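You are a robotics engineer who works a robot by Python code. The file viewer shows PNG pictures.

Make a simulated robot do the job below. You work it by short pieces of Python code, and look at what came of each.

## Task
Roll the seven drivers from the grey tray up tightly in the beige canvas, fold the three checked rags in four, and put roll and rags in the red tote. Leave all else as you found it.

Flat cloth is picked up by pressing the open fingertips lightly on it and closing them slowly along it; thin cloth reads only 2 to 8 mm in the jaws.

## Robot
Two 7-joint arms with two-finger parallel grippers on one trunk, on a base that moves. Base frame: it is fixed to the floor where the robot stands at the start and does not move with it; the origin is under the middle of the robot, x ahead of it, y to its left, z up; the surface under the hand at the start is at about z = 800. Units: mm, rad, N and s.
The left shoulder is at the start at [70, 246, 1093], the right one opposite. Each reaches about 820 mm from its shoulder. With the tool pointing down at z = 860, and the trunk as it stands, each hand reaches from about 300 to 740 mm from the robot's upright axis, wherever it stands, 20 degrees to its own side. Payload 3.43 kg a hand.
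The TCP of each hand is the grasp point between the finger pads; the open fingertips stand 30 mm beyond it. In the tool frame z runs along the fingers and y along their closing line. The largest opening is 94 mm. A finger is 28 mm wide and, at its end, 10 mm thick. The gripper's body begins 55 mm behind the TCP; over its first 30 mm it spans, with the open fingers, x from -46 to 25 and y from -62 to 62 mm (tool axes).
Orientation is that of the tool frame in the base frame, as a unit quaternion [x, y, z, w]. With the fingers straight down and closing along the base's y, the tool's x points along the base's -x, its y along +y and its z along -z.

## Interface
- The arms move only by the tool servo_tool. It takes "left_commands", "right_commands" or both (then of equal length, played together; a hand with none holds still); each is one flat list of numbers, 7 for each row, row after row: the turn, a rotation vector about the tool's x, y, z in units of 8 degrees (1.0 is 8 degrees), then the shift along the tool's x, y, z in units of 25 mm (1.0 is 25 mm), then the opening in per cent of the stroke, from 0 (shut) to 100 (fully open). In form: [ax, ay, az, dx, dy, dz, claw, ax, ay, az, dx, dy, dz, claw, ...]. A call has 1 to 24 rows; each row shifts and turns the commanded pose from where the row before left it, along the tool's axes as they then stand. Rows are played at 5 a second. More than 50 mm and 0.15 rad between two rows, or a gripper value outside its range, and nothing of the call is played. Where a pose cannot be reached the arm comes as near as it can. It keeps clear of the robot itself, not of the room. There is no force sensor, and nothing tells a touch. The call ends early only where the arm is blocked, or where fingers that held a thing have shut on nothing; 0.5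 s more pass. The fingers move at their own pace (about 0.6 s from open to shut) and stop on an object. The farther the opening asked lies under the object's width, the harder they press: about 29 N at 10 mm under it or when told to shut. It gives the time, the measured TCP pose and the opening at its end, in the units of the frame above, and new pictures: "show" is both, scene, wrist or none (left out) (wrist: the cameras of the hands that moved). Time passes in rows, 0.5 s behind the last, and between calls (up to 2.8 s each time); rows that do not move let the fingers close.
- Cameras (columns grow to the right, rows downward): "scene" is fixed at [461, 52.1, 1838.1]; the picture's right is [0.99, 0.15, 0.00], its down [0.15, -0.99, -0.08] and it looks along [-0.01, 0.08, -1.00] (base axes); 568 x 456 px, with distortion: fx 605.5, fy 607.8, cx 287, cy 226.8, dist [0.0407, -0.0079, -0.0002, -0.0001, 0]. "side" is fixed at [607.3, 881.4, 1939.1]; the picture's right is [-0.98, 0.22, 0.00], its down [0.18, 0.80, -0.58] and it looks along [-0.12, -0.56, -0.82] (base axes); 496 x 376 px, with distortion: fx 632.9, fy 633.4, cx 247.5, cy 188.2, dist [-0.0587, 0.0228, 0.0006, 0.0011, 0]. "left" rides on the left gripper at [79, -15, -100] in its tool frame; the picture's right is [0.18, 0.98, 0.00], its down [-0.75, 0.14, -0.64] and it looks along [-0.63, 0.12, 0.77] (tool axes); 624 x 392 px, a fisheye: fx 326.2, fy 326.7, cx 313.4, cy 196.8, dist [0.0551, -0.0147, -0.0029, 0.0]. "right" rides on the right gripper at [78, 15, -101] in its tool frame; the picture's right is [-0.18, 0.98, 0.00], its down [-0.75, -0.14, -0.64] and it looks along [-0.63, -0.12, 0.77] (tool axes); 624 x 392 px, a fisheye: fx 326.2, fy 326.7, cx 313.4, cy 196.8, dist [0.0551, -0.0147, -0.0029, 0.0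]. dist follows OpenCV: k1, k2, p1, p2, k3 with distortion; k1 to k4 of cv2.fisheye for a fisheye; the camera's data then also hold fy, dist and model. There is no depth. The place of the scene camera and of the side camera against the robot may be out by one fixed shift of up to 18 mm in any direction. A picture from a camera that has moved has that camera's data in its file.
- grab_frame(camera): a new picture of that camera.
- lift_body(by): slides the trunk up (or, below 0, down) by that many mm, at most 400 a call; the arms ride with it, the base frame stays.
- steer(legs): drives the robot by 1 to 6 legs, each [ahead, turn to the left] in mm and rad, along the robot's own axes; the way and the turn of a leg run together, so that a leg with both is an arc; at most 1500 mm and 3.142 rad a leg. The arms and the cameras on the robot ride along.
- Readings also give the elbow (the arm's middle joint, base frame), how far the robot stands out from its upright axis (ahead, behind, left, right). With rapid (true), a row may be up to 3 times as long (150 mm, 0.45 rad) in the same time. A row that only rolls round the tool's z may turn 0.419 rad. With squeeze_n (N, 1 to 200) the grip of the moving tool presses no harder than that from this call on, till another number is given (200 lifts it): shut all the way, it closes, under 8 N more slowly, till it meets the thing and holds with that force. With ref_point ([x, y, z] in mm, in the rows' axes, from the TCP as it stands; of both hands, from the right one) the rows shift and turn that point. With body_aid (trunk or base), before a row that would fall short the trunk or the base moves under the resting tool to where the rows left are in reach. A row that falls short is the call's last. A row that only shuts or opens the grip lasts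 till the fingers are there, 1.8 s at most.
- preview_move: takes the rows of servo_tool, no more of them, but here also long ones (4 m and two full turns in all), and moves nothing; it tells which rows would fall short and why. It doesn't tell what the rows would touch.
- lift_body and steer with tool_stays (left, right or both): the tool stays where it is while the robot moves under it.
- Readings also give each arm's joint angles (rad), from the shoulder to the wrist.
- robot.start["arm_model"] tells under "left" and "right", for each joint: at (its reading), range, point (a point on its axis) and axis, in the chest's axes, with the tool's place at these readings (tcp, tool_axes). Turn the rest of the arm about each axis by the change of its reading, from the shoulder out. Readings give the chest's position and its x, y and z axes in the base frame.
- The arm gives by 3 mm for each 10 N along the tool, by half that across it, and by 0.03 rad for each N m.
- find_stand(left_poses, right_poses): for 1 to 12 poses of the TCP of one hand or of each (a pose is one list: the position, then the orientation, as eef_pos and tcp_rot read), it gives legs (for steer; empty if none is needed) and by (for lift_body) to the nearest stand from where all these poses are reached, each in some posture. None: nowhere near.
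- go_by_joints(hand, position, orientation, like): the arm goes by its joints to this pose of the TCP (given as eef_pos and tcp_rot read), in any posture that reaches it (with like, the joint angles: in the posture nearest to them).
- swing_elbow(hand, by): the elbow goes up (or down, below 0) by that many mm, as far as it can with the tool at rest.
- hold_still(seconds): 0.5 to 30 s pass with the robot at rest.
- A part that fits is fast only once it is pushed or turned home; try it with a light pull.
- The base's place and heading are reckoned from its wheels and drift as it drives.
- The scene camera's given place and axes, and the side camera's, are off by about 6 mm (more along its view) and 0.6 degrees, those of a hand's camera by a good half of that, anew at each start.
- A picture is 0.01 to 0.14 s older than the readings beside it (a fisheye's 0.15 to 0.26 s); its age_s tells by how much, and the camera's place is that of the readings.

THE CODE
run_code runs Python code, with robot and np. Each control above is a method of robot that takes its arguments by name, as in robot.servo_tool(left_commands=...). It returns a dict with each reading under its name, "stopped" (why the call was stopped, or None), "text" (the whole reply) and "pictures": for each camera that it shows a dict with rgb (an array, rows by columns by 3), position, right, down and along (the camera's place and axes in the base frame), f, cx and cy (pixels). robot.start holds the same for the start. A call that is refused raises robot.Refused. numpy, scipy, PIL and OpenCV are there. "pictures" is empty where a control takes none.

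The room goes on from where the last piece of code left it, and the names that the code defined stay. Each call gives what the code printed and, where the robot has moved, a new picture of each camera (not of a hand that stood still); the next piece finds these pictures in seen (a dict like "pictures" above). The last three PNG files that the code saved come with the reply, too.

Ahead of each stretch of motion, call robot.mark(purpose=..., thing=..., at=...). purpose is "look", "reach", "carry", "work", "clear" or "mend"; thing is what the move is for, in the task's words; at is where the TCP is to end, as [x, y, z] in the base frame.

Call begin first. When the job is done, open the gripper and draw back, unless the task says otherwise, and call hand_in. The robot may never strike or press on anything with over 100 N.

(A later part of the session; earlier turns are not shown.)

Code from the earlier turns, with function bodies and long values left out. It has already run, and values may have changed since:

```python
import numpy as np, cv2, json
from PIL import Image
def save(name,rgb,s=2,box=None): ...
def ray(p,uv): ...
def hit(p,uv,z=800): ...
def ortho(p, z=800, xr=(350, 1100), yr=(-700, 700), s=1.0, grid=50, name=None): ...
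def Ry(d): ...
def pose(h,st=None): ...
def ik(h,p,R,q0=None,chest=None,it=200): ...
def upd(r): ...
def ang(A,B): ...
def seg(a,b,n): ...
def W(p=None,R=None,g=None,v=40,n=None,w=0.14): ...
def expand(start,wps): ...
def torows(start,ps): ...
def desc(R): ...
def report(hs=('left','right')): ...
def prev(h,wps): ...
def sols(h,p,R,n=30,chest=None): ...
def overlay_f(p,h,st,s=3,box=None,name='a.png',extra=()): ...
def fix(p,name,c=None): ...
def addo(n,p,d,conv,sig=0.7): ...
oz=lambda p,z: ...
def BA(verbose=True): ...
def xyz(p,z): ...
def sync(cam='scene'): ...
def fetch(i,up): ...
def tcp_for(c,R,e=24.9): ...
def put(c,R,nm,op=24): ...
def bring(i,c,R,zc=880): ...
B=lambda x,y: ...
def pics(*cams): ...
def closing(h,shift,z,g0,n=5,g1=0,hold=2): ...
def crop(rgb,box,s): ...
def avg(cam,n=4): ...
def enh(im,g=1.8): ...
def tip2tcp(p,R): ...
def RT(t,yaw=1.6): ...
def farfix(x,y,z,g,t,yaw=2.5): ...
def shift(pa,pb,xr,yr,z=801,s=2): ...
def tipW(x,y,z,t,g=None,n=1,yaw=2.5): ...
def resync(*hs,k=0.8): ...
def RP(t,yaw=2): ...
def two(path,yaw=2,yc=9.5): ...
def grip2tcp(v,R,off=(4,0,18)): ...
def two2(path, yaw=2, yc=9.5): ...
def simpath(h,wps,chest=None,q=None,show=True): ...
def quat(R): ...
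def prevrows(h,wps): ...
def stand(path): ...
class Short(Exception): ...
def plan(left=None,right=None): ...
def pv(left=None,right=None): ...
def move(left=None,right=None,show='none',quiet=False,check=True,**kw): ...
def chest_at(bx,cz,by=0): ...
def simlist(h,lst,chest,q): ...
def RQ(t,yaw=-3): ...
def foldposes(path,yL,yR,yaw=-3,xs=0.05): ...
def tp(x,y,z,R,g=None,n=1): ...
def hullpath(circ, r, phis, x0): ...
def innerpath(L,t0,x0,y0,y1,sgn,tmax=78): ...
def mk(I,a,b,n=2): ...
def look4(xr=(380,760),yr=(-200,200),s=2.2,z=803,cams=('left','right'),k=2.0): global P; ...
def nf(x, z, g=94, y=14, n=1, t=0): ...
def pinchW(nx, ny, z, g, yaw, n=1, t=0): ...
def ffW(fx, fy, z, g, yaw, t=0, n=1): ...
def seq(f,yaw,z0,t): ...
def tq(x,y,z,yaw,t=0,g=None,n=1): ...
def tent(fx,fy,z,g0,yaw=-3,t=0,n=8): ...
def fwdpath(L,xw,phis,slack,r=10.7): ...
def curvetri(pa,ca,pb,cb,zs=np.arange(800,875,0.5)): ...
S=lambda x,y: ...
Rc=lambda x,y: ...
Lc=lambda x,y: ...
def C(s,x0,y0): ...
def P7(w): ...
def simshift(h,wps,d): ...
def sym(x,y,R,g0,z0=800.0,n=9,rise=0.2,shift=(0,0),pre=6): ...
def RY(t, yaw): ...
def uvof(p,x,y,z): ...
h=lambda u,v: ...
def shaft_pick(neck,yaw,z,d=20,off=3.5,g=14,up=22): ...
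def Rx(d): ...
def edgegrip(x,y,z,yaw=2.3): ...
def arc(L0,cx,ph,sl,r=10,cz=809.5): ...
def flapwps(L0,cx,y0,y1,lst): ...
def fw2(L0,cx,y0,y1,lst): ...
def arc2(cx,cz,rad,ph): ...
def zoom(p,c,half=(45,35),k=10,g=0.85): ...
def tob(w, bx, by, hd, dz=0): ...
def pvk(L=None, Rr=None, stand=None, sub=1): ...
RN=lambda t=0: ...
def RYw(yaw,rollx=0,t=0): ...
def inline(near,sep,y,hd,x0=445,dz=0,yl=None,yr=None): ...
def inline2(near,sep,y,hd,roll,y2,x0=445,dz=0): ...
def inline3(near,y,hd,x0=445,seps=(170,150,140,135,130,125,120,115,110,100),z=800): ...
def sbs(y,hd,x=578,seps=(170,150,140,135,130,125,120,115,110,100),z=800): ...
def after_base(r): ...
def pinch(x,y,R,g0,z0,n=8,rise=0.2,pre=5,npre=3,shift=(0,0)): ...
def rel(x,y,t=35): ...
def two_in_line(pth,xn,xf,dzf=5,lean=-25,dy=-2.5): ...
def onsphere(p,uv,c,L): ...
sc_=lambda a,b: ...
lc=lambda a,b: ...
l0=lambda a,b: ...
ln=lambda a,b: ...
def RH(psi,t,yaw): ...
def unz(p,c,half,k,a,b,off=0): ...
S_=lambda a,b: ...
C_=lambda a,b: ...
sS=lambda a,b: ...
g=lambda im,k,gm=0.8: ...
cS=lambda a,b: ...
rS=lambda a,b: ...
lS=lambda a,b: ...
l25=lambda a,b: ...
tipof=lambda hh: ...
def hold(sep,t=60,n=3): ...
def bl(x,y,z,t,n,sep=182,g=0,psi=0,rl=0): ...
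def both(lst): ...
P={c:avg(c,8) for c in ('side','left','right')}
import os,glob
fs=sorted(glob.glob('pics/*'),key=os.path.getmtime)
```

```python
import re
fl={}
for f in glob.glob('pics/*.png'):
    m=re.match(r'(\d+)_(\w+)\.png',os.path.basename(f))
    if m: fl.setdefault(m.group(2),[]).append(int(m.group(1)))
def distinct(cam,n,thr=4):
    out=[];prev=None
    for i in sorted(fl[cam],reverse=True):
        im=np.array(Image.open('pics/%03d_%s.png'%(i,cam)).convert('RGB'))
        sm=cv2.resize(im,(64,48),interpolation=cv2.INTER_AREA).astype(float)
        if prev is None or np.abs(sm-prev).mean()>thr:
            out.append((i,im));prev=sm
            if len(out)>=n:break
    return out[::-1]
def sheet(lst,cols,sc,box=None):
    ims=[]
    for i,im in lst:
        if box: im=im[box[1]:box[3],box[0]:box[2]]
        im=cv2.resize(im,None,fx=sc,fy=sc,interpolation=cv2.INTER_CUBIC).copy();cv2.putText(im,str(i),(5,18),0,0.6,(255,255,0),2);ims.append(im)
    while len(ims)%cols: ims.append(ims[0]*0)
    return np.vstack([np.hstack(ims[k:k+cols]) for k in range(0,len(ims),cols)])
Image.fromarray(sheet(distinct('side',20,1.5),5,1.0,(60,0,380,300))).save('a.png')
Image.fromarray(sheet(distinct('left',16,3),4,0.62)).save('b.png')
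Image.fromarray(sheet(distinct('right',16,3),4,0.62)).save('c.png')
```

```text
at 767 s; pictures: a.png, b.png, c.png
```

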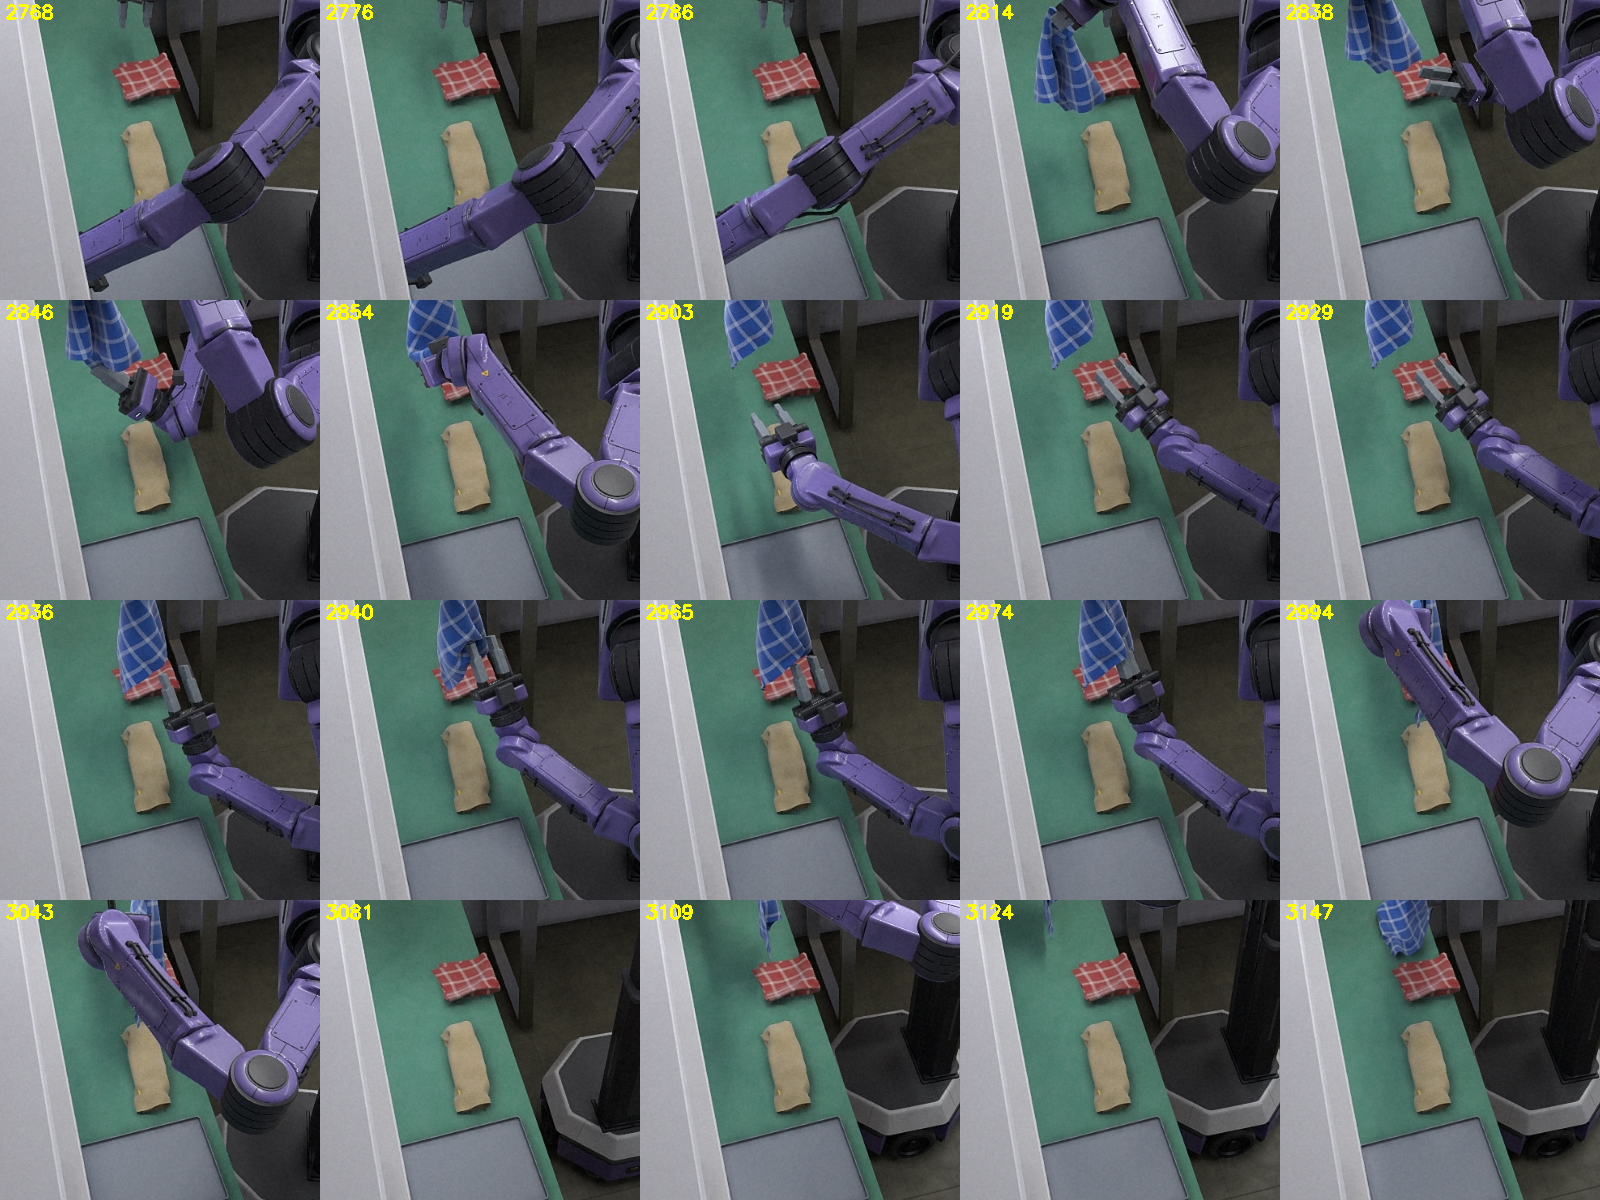

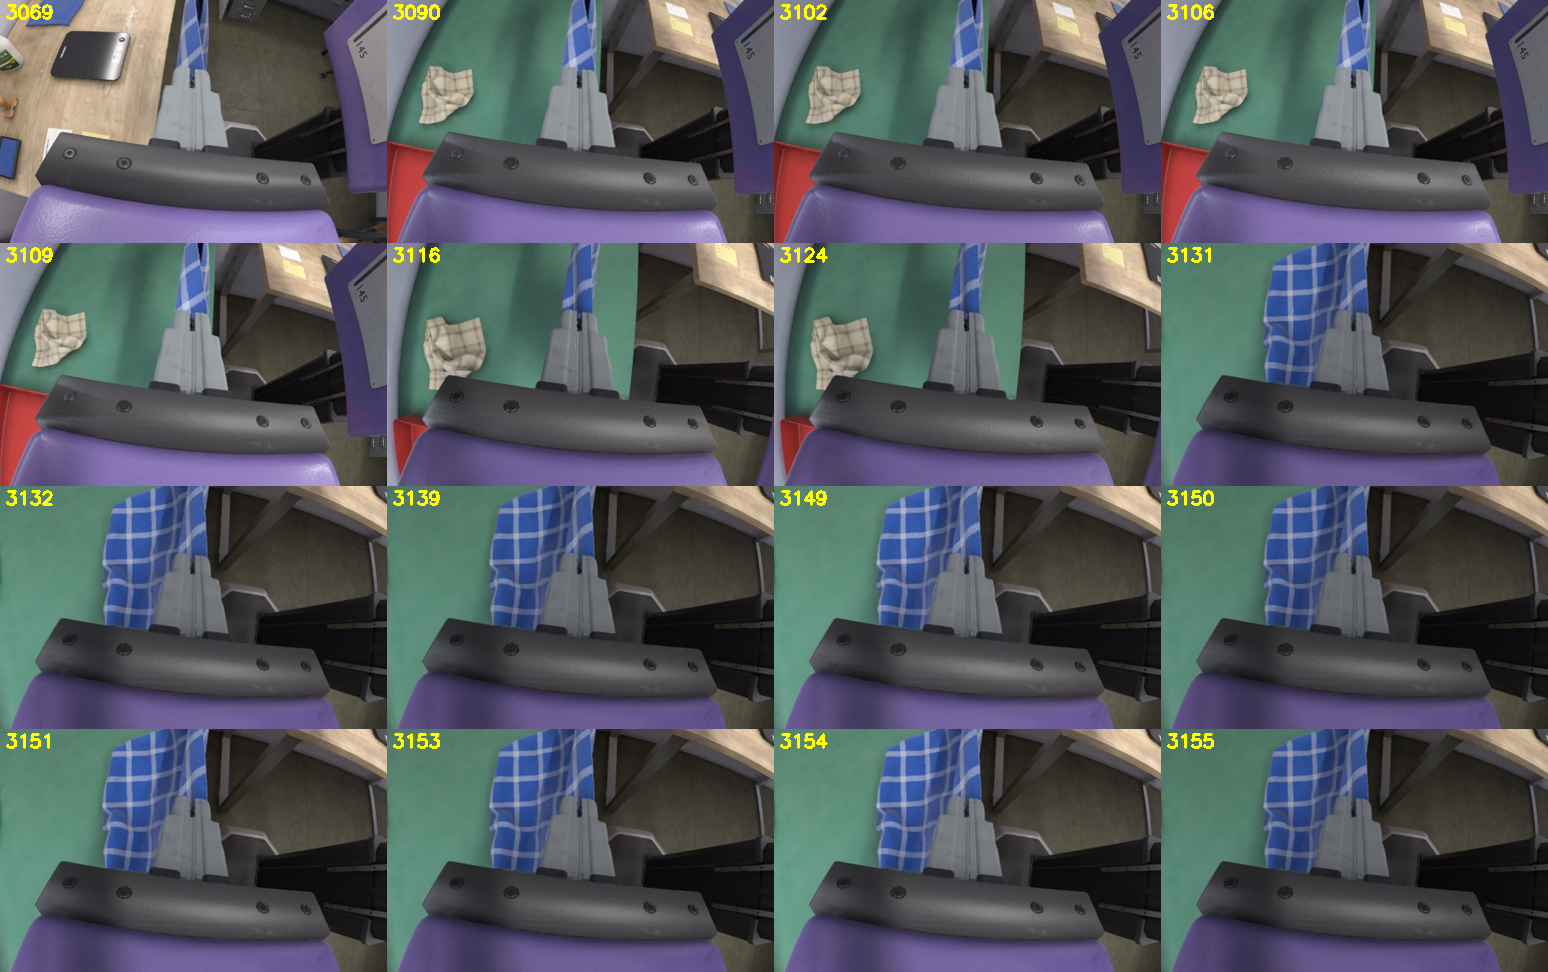

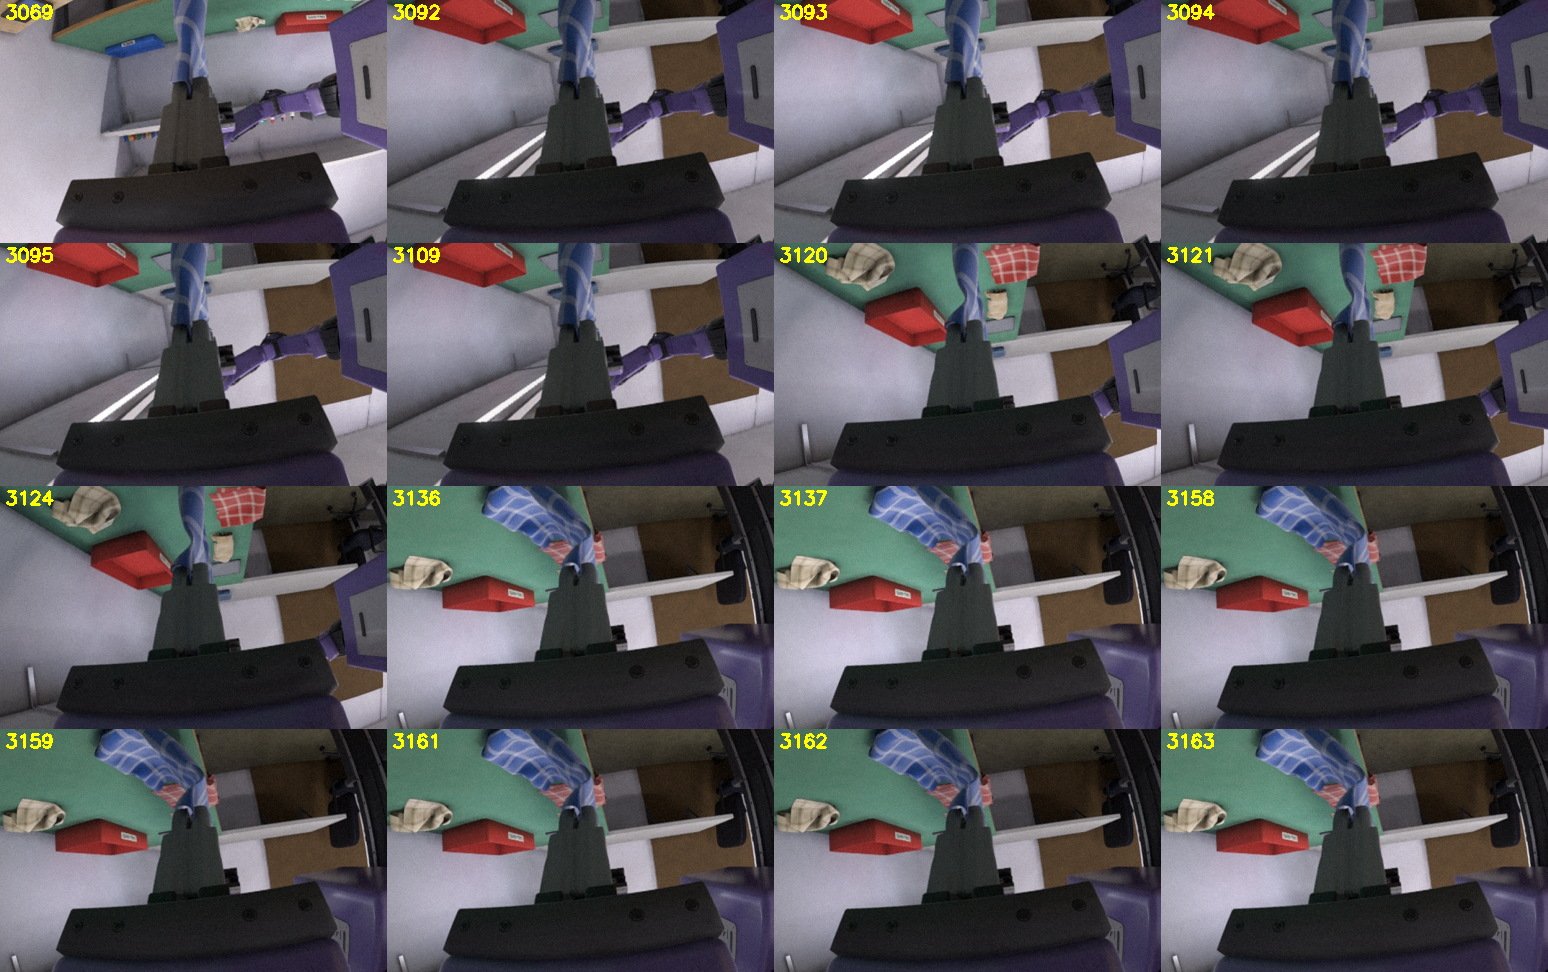

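```python
def load(i,cam): return np.array(Image.open('pics/%03d_%s.png'%(i,cam)).convert('RGB'))
def near(i,cam): return min(fl[cam],key=lambda j:abs(j-i))
ids=[2846,2854,2880,2903,2919,2929,2936,2965,2994]
Image.fromarray(sheet([(near(i,'left'),load(near(i,'left'),'left')) for i in ids],3,1.35,(110,0,500,260))).save('a.png')
Image.fromarray(sheet([(near(i,'scene'),load(near(i,'scene'),'scene')) for i in [2814,2838,2846,2903,2936,2965,2974,2994,3010]],3,2.2,(190,276,420,456))).save('b.png')
```

```text
at 767 s; pictures: a.png, b.png
```

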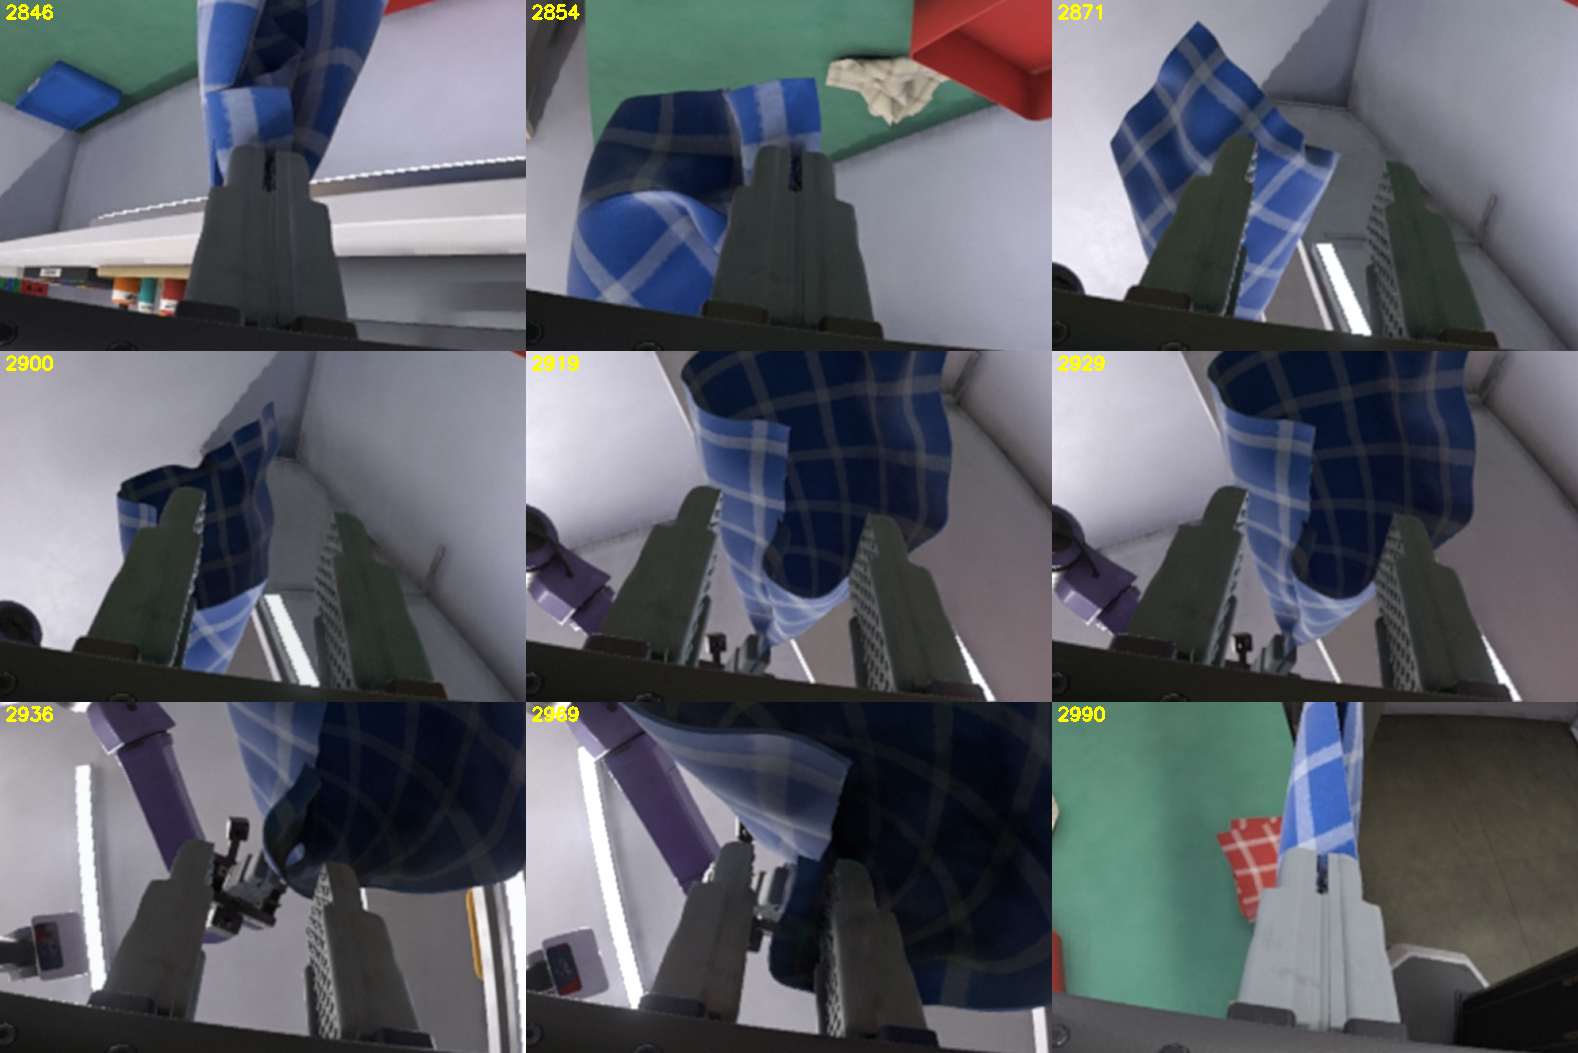

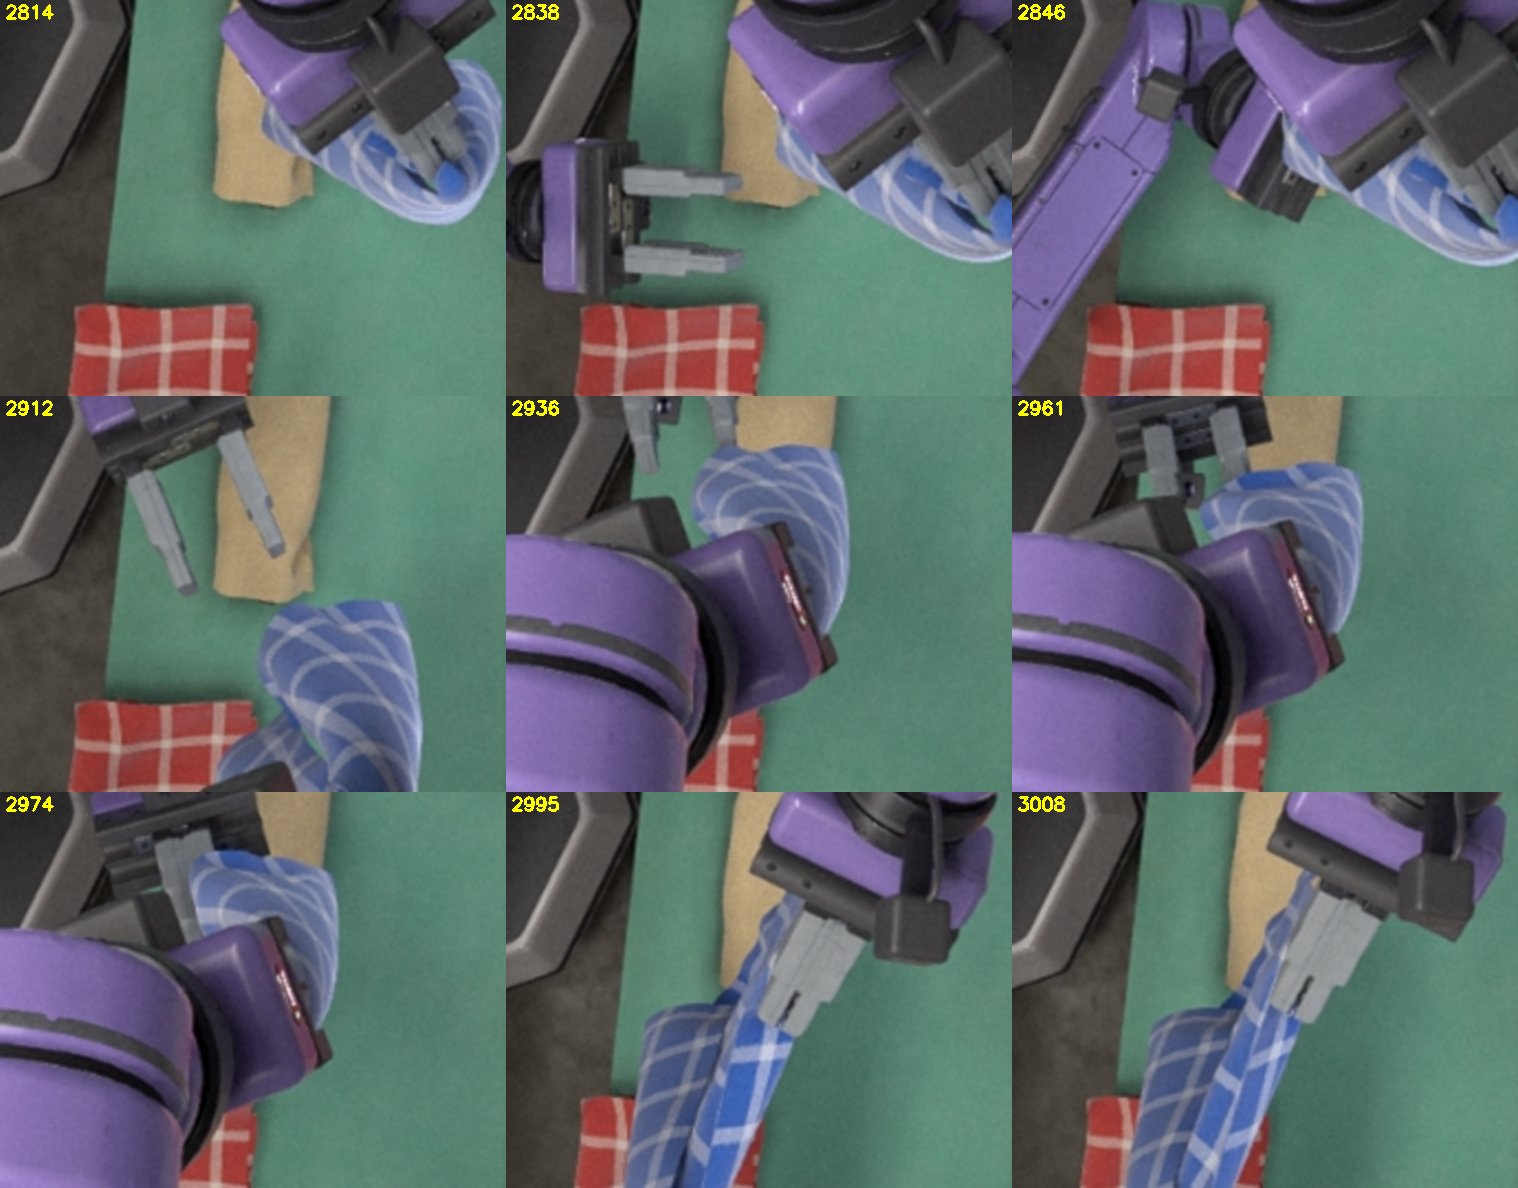

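```python
ids=[j for j in fl['left'] if 2914<=j<=2930];print(sorted(ids))
im=np.mean([load(j,'left') for j in ids],0).astype(np.uint8)
save('a.png',g(im,1,0.6),5,(215,0,445,240))
rid=sorted(j for j in fl['right'] if 2830<=j<=3012)
sel=[];prev=None
for j in rid:
    im=load(j,'right');sm=cv2.resize(im,(32,24),interpolation=cv2.INTER_AREA).astype(float);sm/=sm.mean()
    if prev is None or np.abs(sm-prev).mean()>0.06: sel.append((j,g(im,1,0.8)));prev=sm
print([j for j,_ in sel])
Image.fromarray(sheet(sel[:12],4,1.3,(160,0,460,240))).save('b.png')
```

```text
[2914, 2919, 2923, 2929]
[2830, 2841, 2846, 2853, 2890, 2936, 2985, 3001]
at 767 s; pictures: a.png, b.png
```

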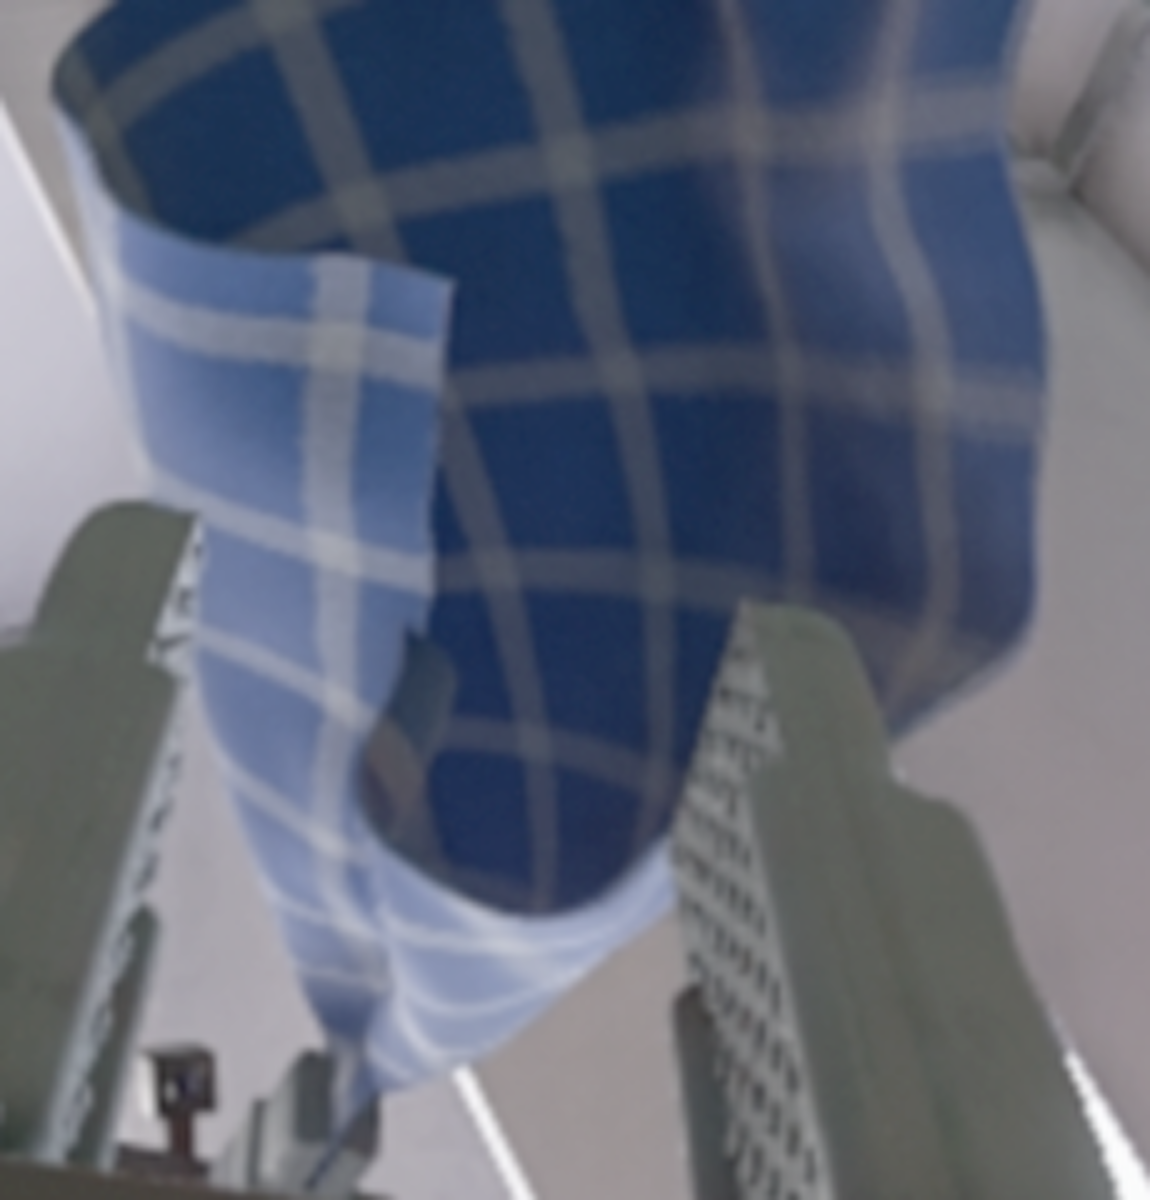

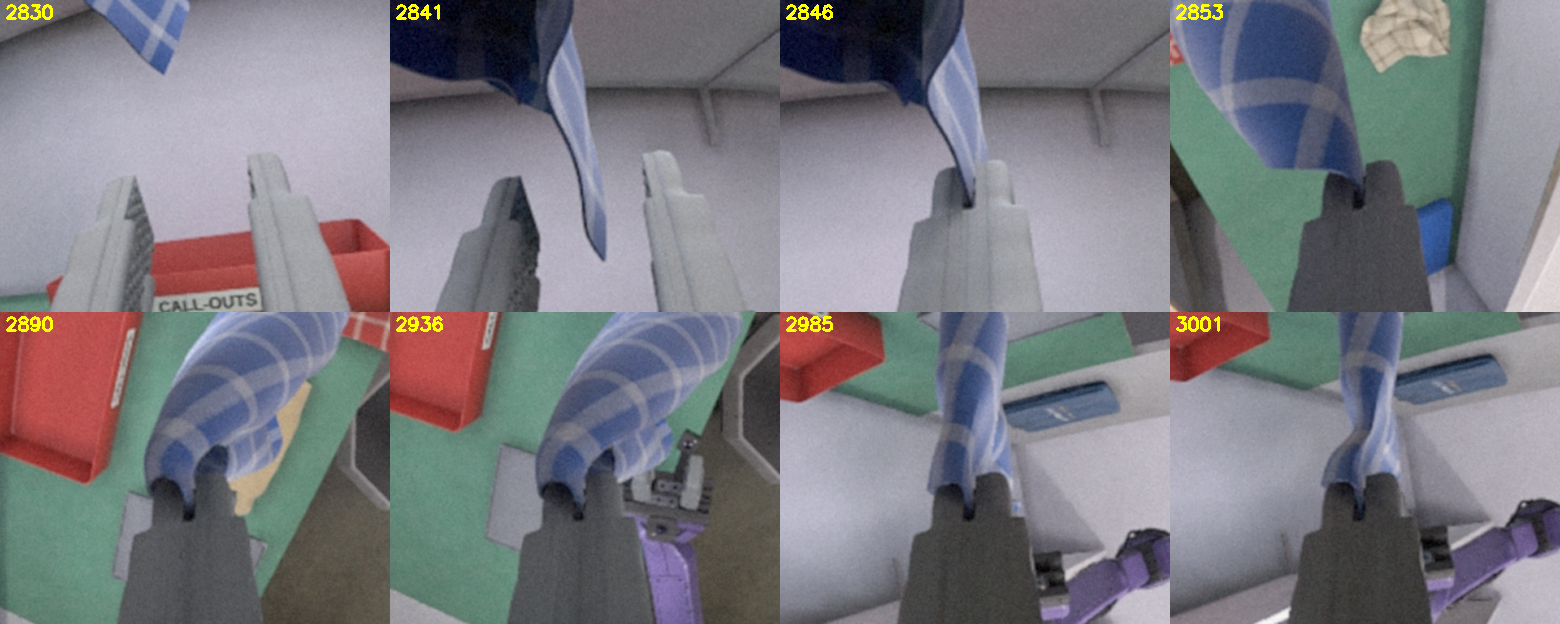

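```python
pl=P['left'];T=tipof('left');print(T)
r1,r2=ray(pl,np.array([[331.,64],[327,2]]));c=pl['position']
for d1 in range(140,215,10):
    p1=c+r1*d1
    b=r2@(p1-c);disc=b*b-(d1*d1-37**2)
    print(d1,np.round(p1),'dist tip %.0f'%np.linalg.norm(p1-T),[np.round(c+r2*(b+s*np.sqrt(disc))) for s in(-1,1)] if disc>0 else None)
# line spacing on the laid part, by triangulating crossings left/right/side
cl={'A':(130+350/4.5,180/4.5),'B':(130+350/4.5,365/4.5),'C':(130+357/4.5,550/4.5),'D':(130+525/4.5,165/4.5),'E':(130+532/4.5,345/4.5)}
cs={'A':(130+292/8,68/8),'B':(130+330/8,167/8),'C':(130+368/8,258/8),'D':(130+390/8,42/8),'E':(130+438/8,130/8)}
Q={}
for k in cl:
    o=[];A=np.zeros((3,3));b=np.zeros(3)
    for p,uv in((P['left'],cl[k]),(P['side'],cs[k])):
        d=ray(p,np.array([uv]))[0];d/=np.linalg.norm(d);M=np.eye(3)-np.outer(d,d);A+=M;b+=M@(p['position']+(np.array([8,0,0]) if p is P['side'] else 0))
    Q[k]=np.linalg.solve(A,b);print(k,np.round(Q[k]))
for a,b in('AB','BC','AD','BE'):print(a,b,np.linalg.norm(Q[a]-Q[b]))
```

```text
[ 432.18350256 -377.39616809  952.77359359]
140 [ 426. -404.  977.] dist tip 36 [array([ 434., -406., 1013.]), array([ 431., -440.,  972.])]
150 [ 425. -409.  968.] dist tip 36 [array([ 433., -413., 1004.]), array([ 431., -445.,  966.])]
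160 [ 424. -414.  960.] dist tip 38 [array([ 433., -421.,  995.]), array([ 430., -450.,  960.])]
170 [ 423. -419.  951.] dist tip 42 [array([ 432., -429.,  986.]), array([ 430., -455.,  955.])]
180 [ 422. -424.  942.] dist tip 48 [array([ 431., -437.,  976.]), array([ 430., -459.,  950.])]
190 [ 421. -428.  934.] dist tip 56 [array([ 431., -446.,  965.]), array([ 429., -463.,  945.])]
200 [ 420. -433.  925.] dist tip 64 [array([ 430., -457.,  952.]), array([ 429., -465.,  943.])]
210 [ 419. -438.  917.] dist tip 72 None
A [ 528. -497.  829.]
B [ 522. -460.  816.]
C [ 515. -423.  807.]
D [ 493. -507.  827.]
E [ 484. -468.  819.]
A B 39.60195028184698
B C 38.692818086849826
A D 36.3947310624402
B E 38.657246275524244
at 767 s; pictures: none, as the robot has not moved
```

```python
robot.mark(purpose='mend',thing='blue checked rag',at=[615,-370,1135])
L,Rr=both([bl(480,-474,1010,46,3,192),bl(545,-484,1080,46,4,204,rl=-3),bl(615,-495,1118,46,5,214,rl=-10),bl(615,-495,1118,46,2,214,rl=-10)])
print(Ry(-10)@np.array([0,0,-1.]))
move(left=L,right=Rr)
def lookh():
    global P
    P={c:avg(c,4) for c in ('side','left','right')}
    save('a.png',P['side']['rgb'],8,(100,0,240,70))
    a=cv2.resize(P['left']['rgb'][0:200,220:410],None,fx=3.5,fy=3.5,interpolation=cv2.INTER_CUBIC)
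    b=cv2.resize(g(P['right']['rgb'][0:200,215:405],1,0.8),None,fx=3.5,fy=3.5,interpolation=cv2.INTER_CUBIC)
    Image.fromarray(np.hstack([a,b])).save('c.png')
lookh()
```

```text
[ 0.17364818  0.         -0.98480775]
rows 14 t 770.0
left pos [ 610.6 -370.1 1139. ] err [-0.8 -3.7  0.5] angerr 0.010 gap 1.9 q [2.082, 0.56, 1.136, 1.773, -0.541, -0.707, 2.473] elbow [404.0, 42.0, 1327.0]
right pos [ 609.9 -620.4 1138.2] err [-1.5  3.2 -0.3] angerr 0.010 gap 1.9 q [1.286, 1.339, 2.049, 1.747, 1.77, 1.583, 1.41] elbow [275.0, -859.0, 1199.0]
at 772 s; pictures: scene, right, left, side, a.png, c.png
```

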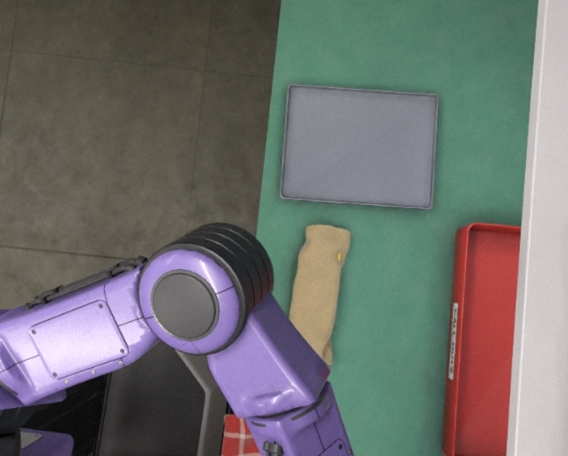

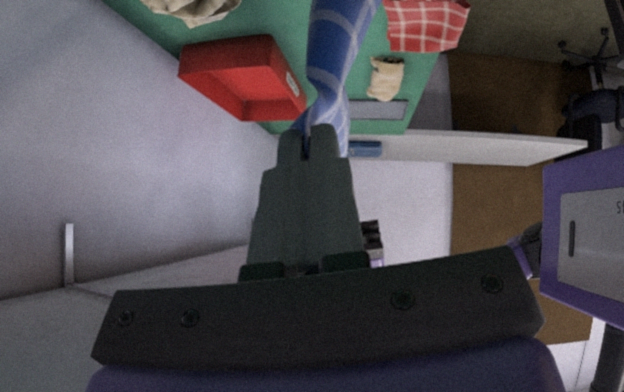

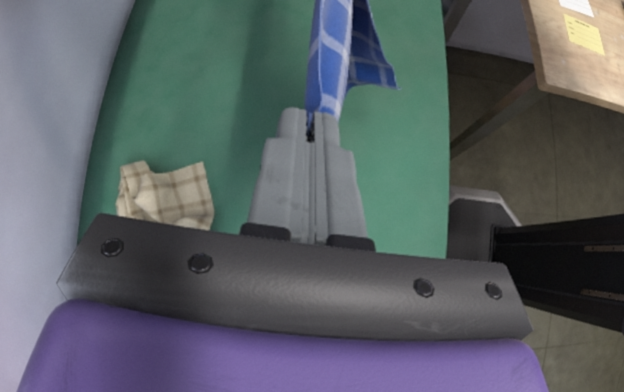

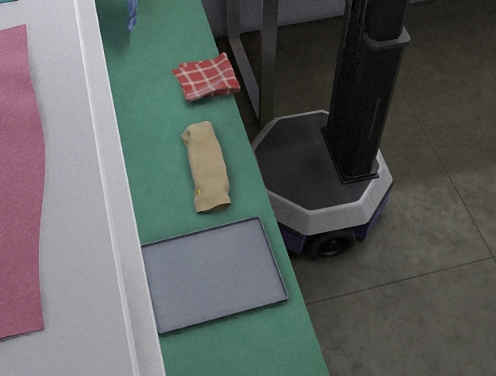

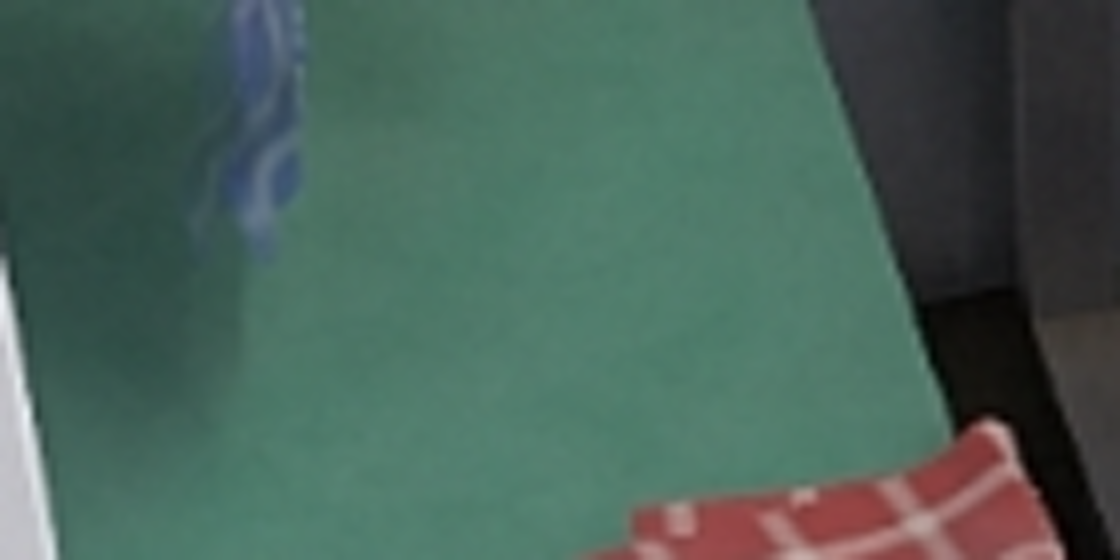

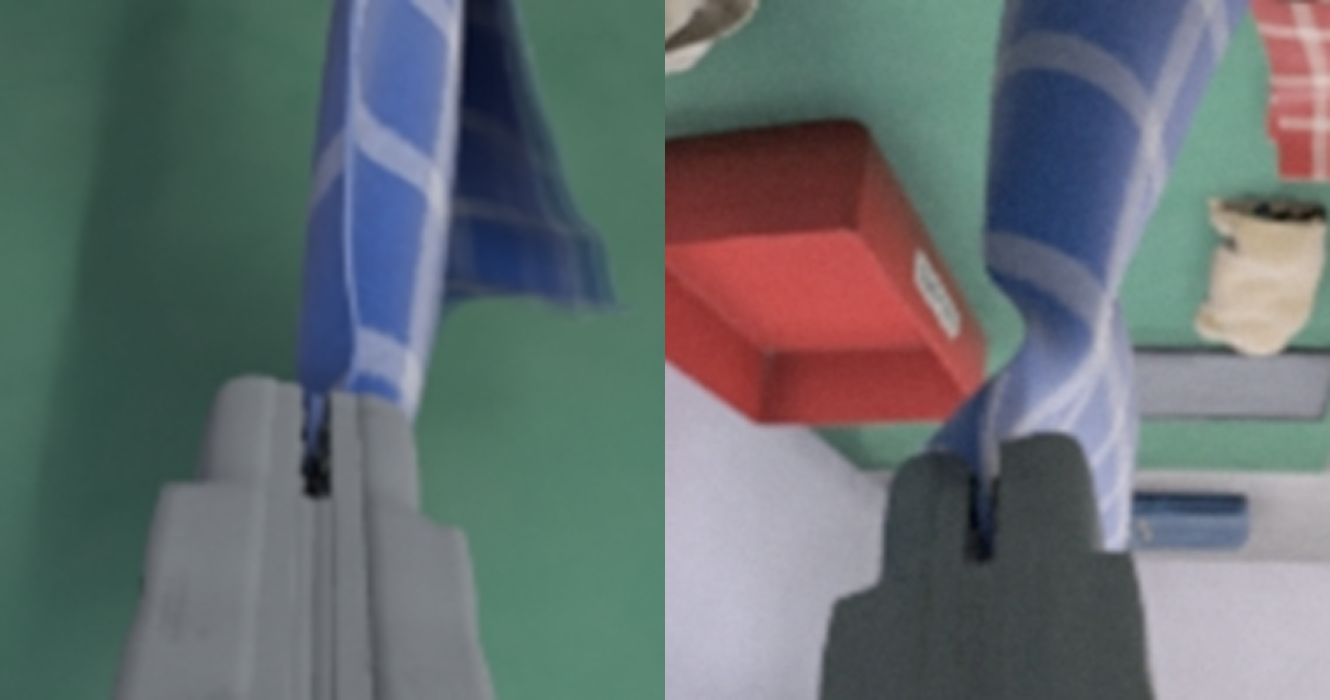

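```python
L,Rr=both([bl(615,-495,1118,46,3,198,rl=-10),bl(615,-495,1118,46,2,198,rl=-10)])
move(left=L,right=Rr)
lookh()
print(tipof('left'),tipof('right'))
a=cv2.resize(g(P['left']['rgb'][0:150,270:420],1,0.7),None,fx=6,fy=6,interpolation=cv2.INTER_CUBIC)
b=cv2.resize(g(P['right']['rgb'][0:150,260:410],1,0.7),None,fx=6,fy=6,interpolation=cv2.INTER_CUBIC)
Image.fromarray(np.hstack([a,b])).save('c.png')
```

```text
rows 5 t 773.2
left pos [ 611.9 -374.7 1138.9] err [ 0.5 -0.3  0.4] angerr 0.003 gap 1.9 q [2.089, 0.538, 1.131, 1.761, -0.539, -0.705, 2.484] elbow [405.0, 37.0, 1330.0]
right pos [ 611.2 -615.8 1138.8] err [-0.2 -0.2  0.3] angerr 0.002 gap 1.9 q [1.293, 1.332, 2.047, 1.758, 1.756, 1.573, 1.438] elbow [277.0, -858.0, 1199.0]
[ 615.59373865 -396.25731024 1118.36615793] [ 614.86902157 -594.26113215 1118.24238699]
at 775 s; pictures: scene, right, left, side, a.png, c.png
```

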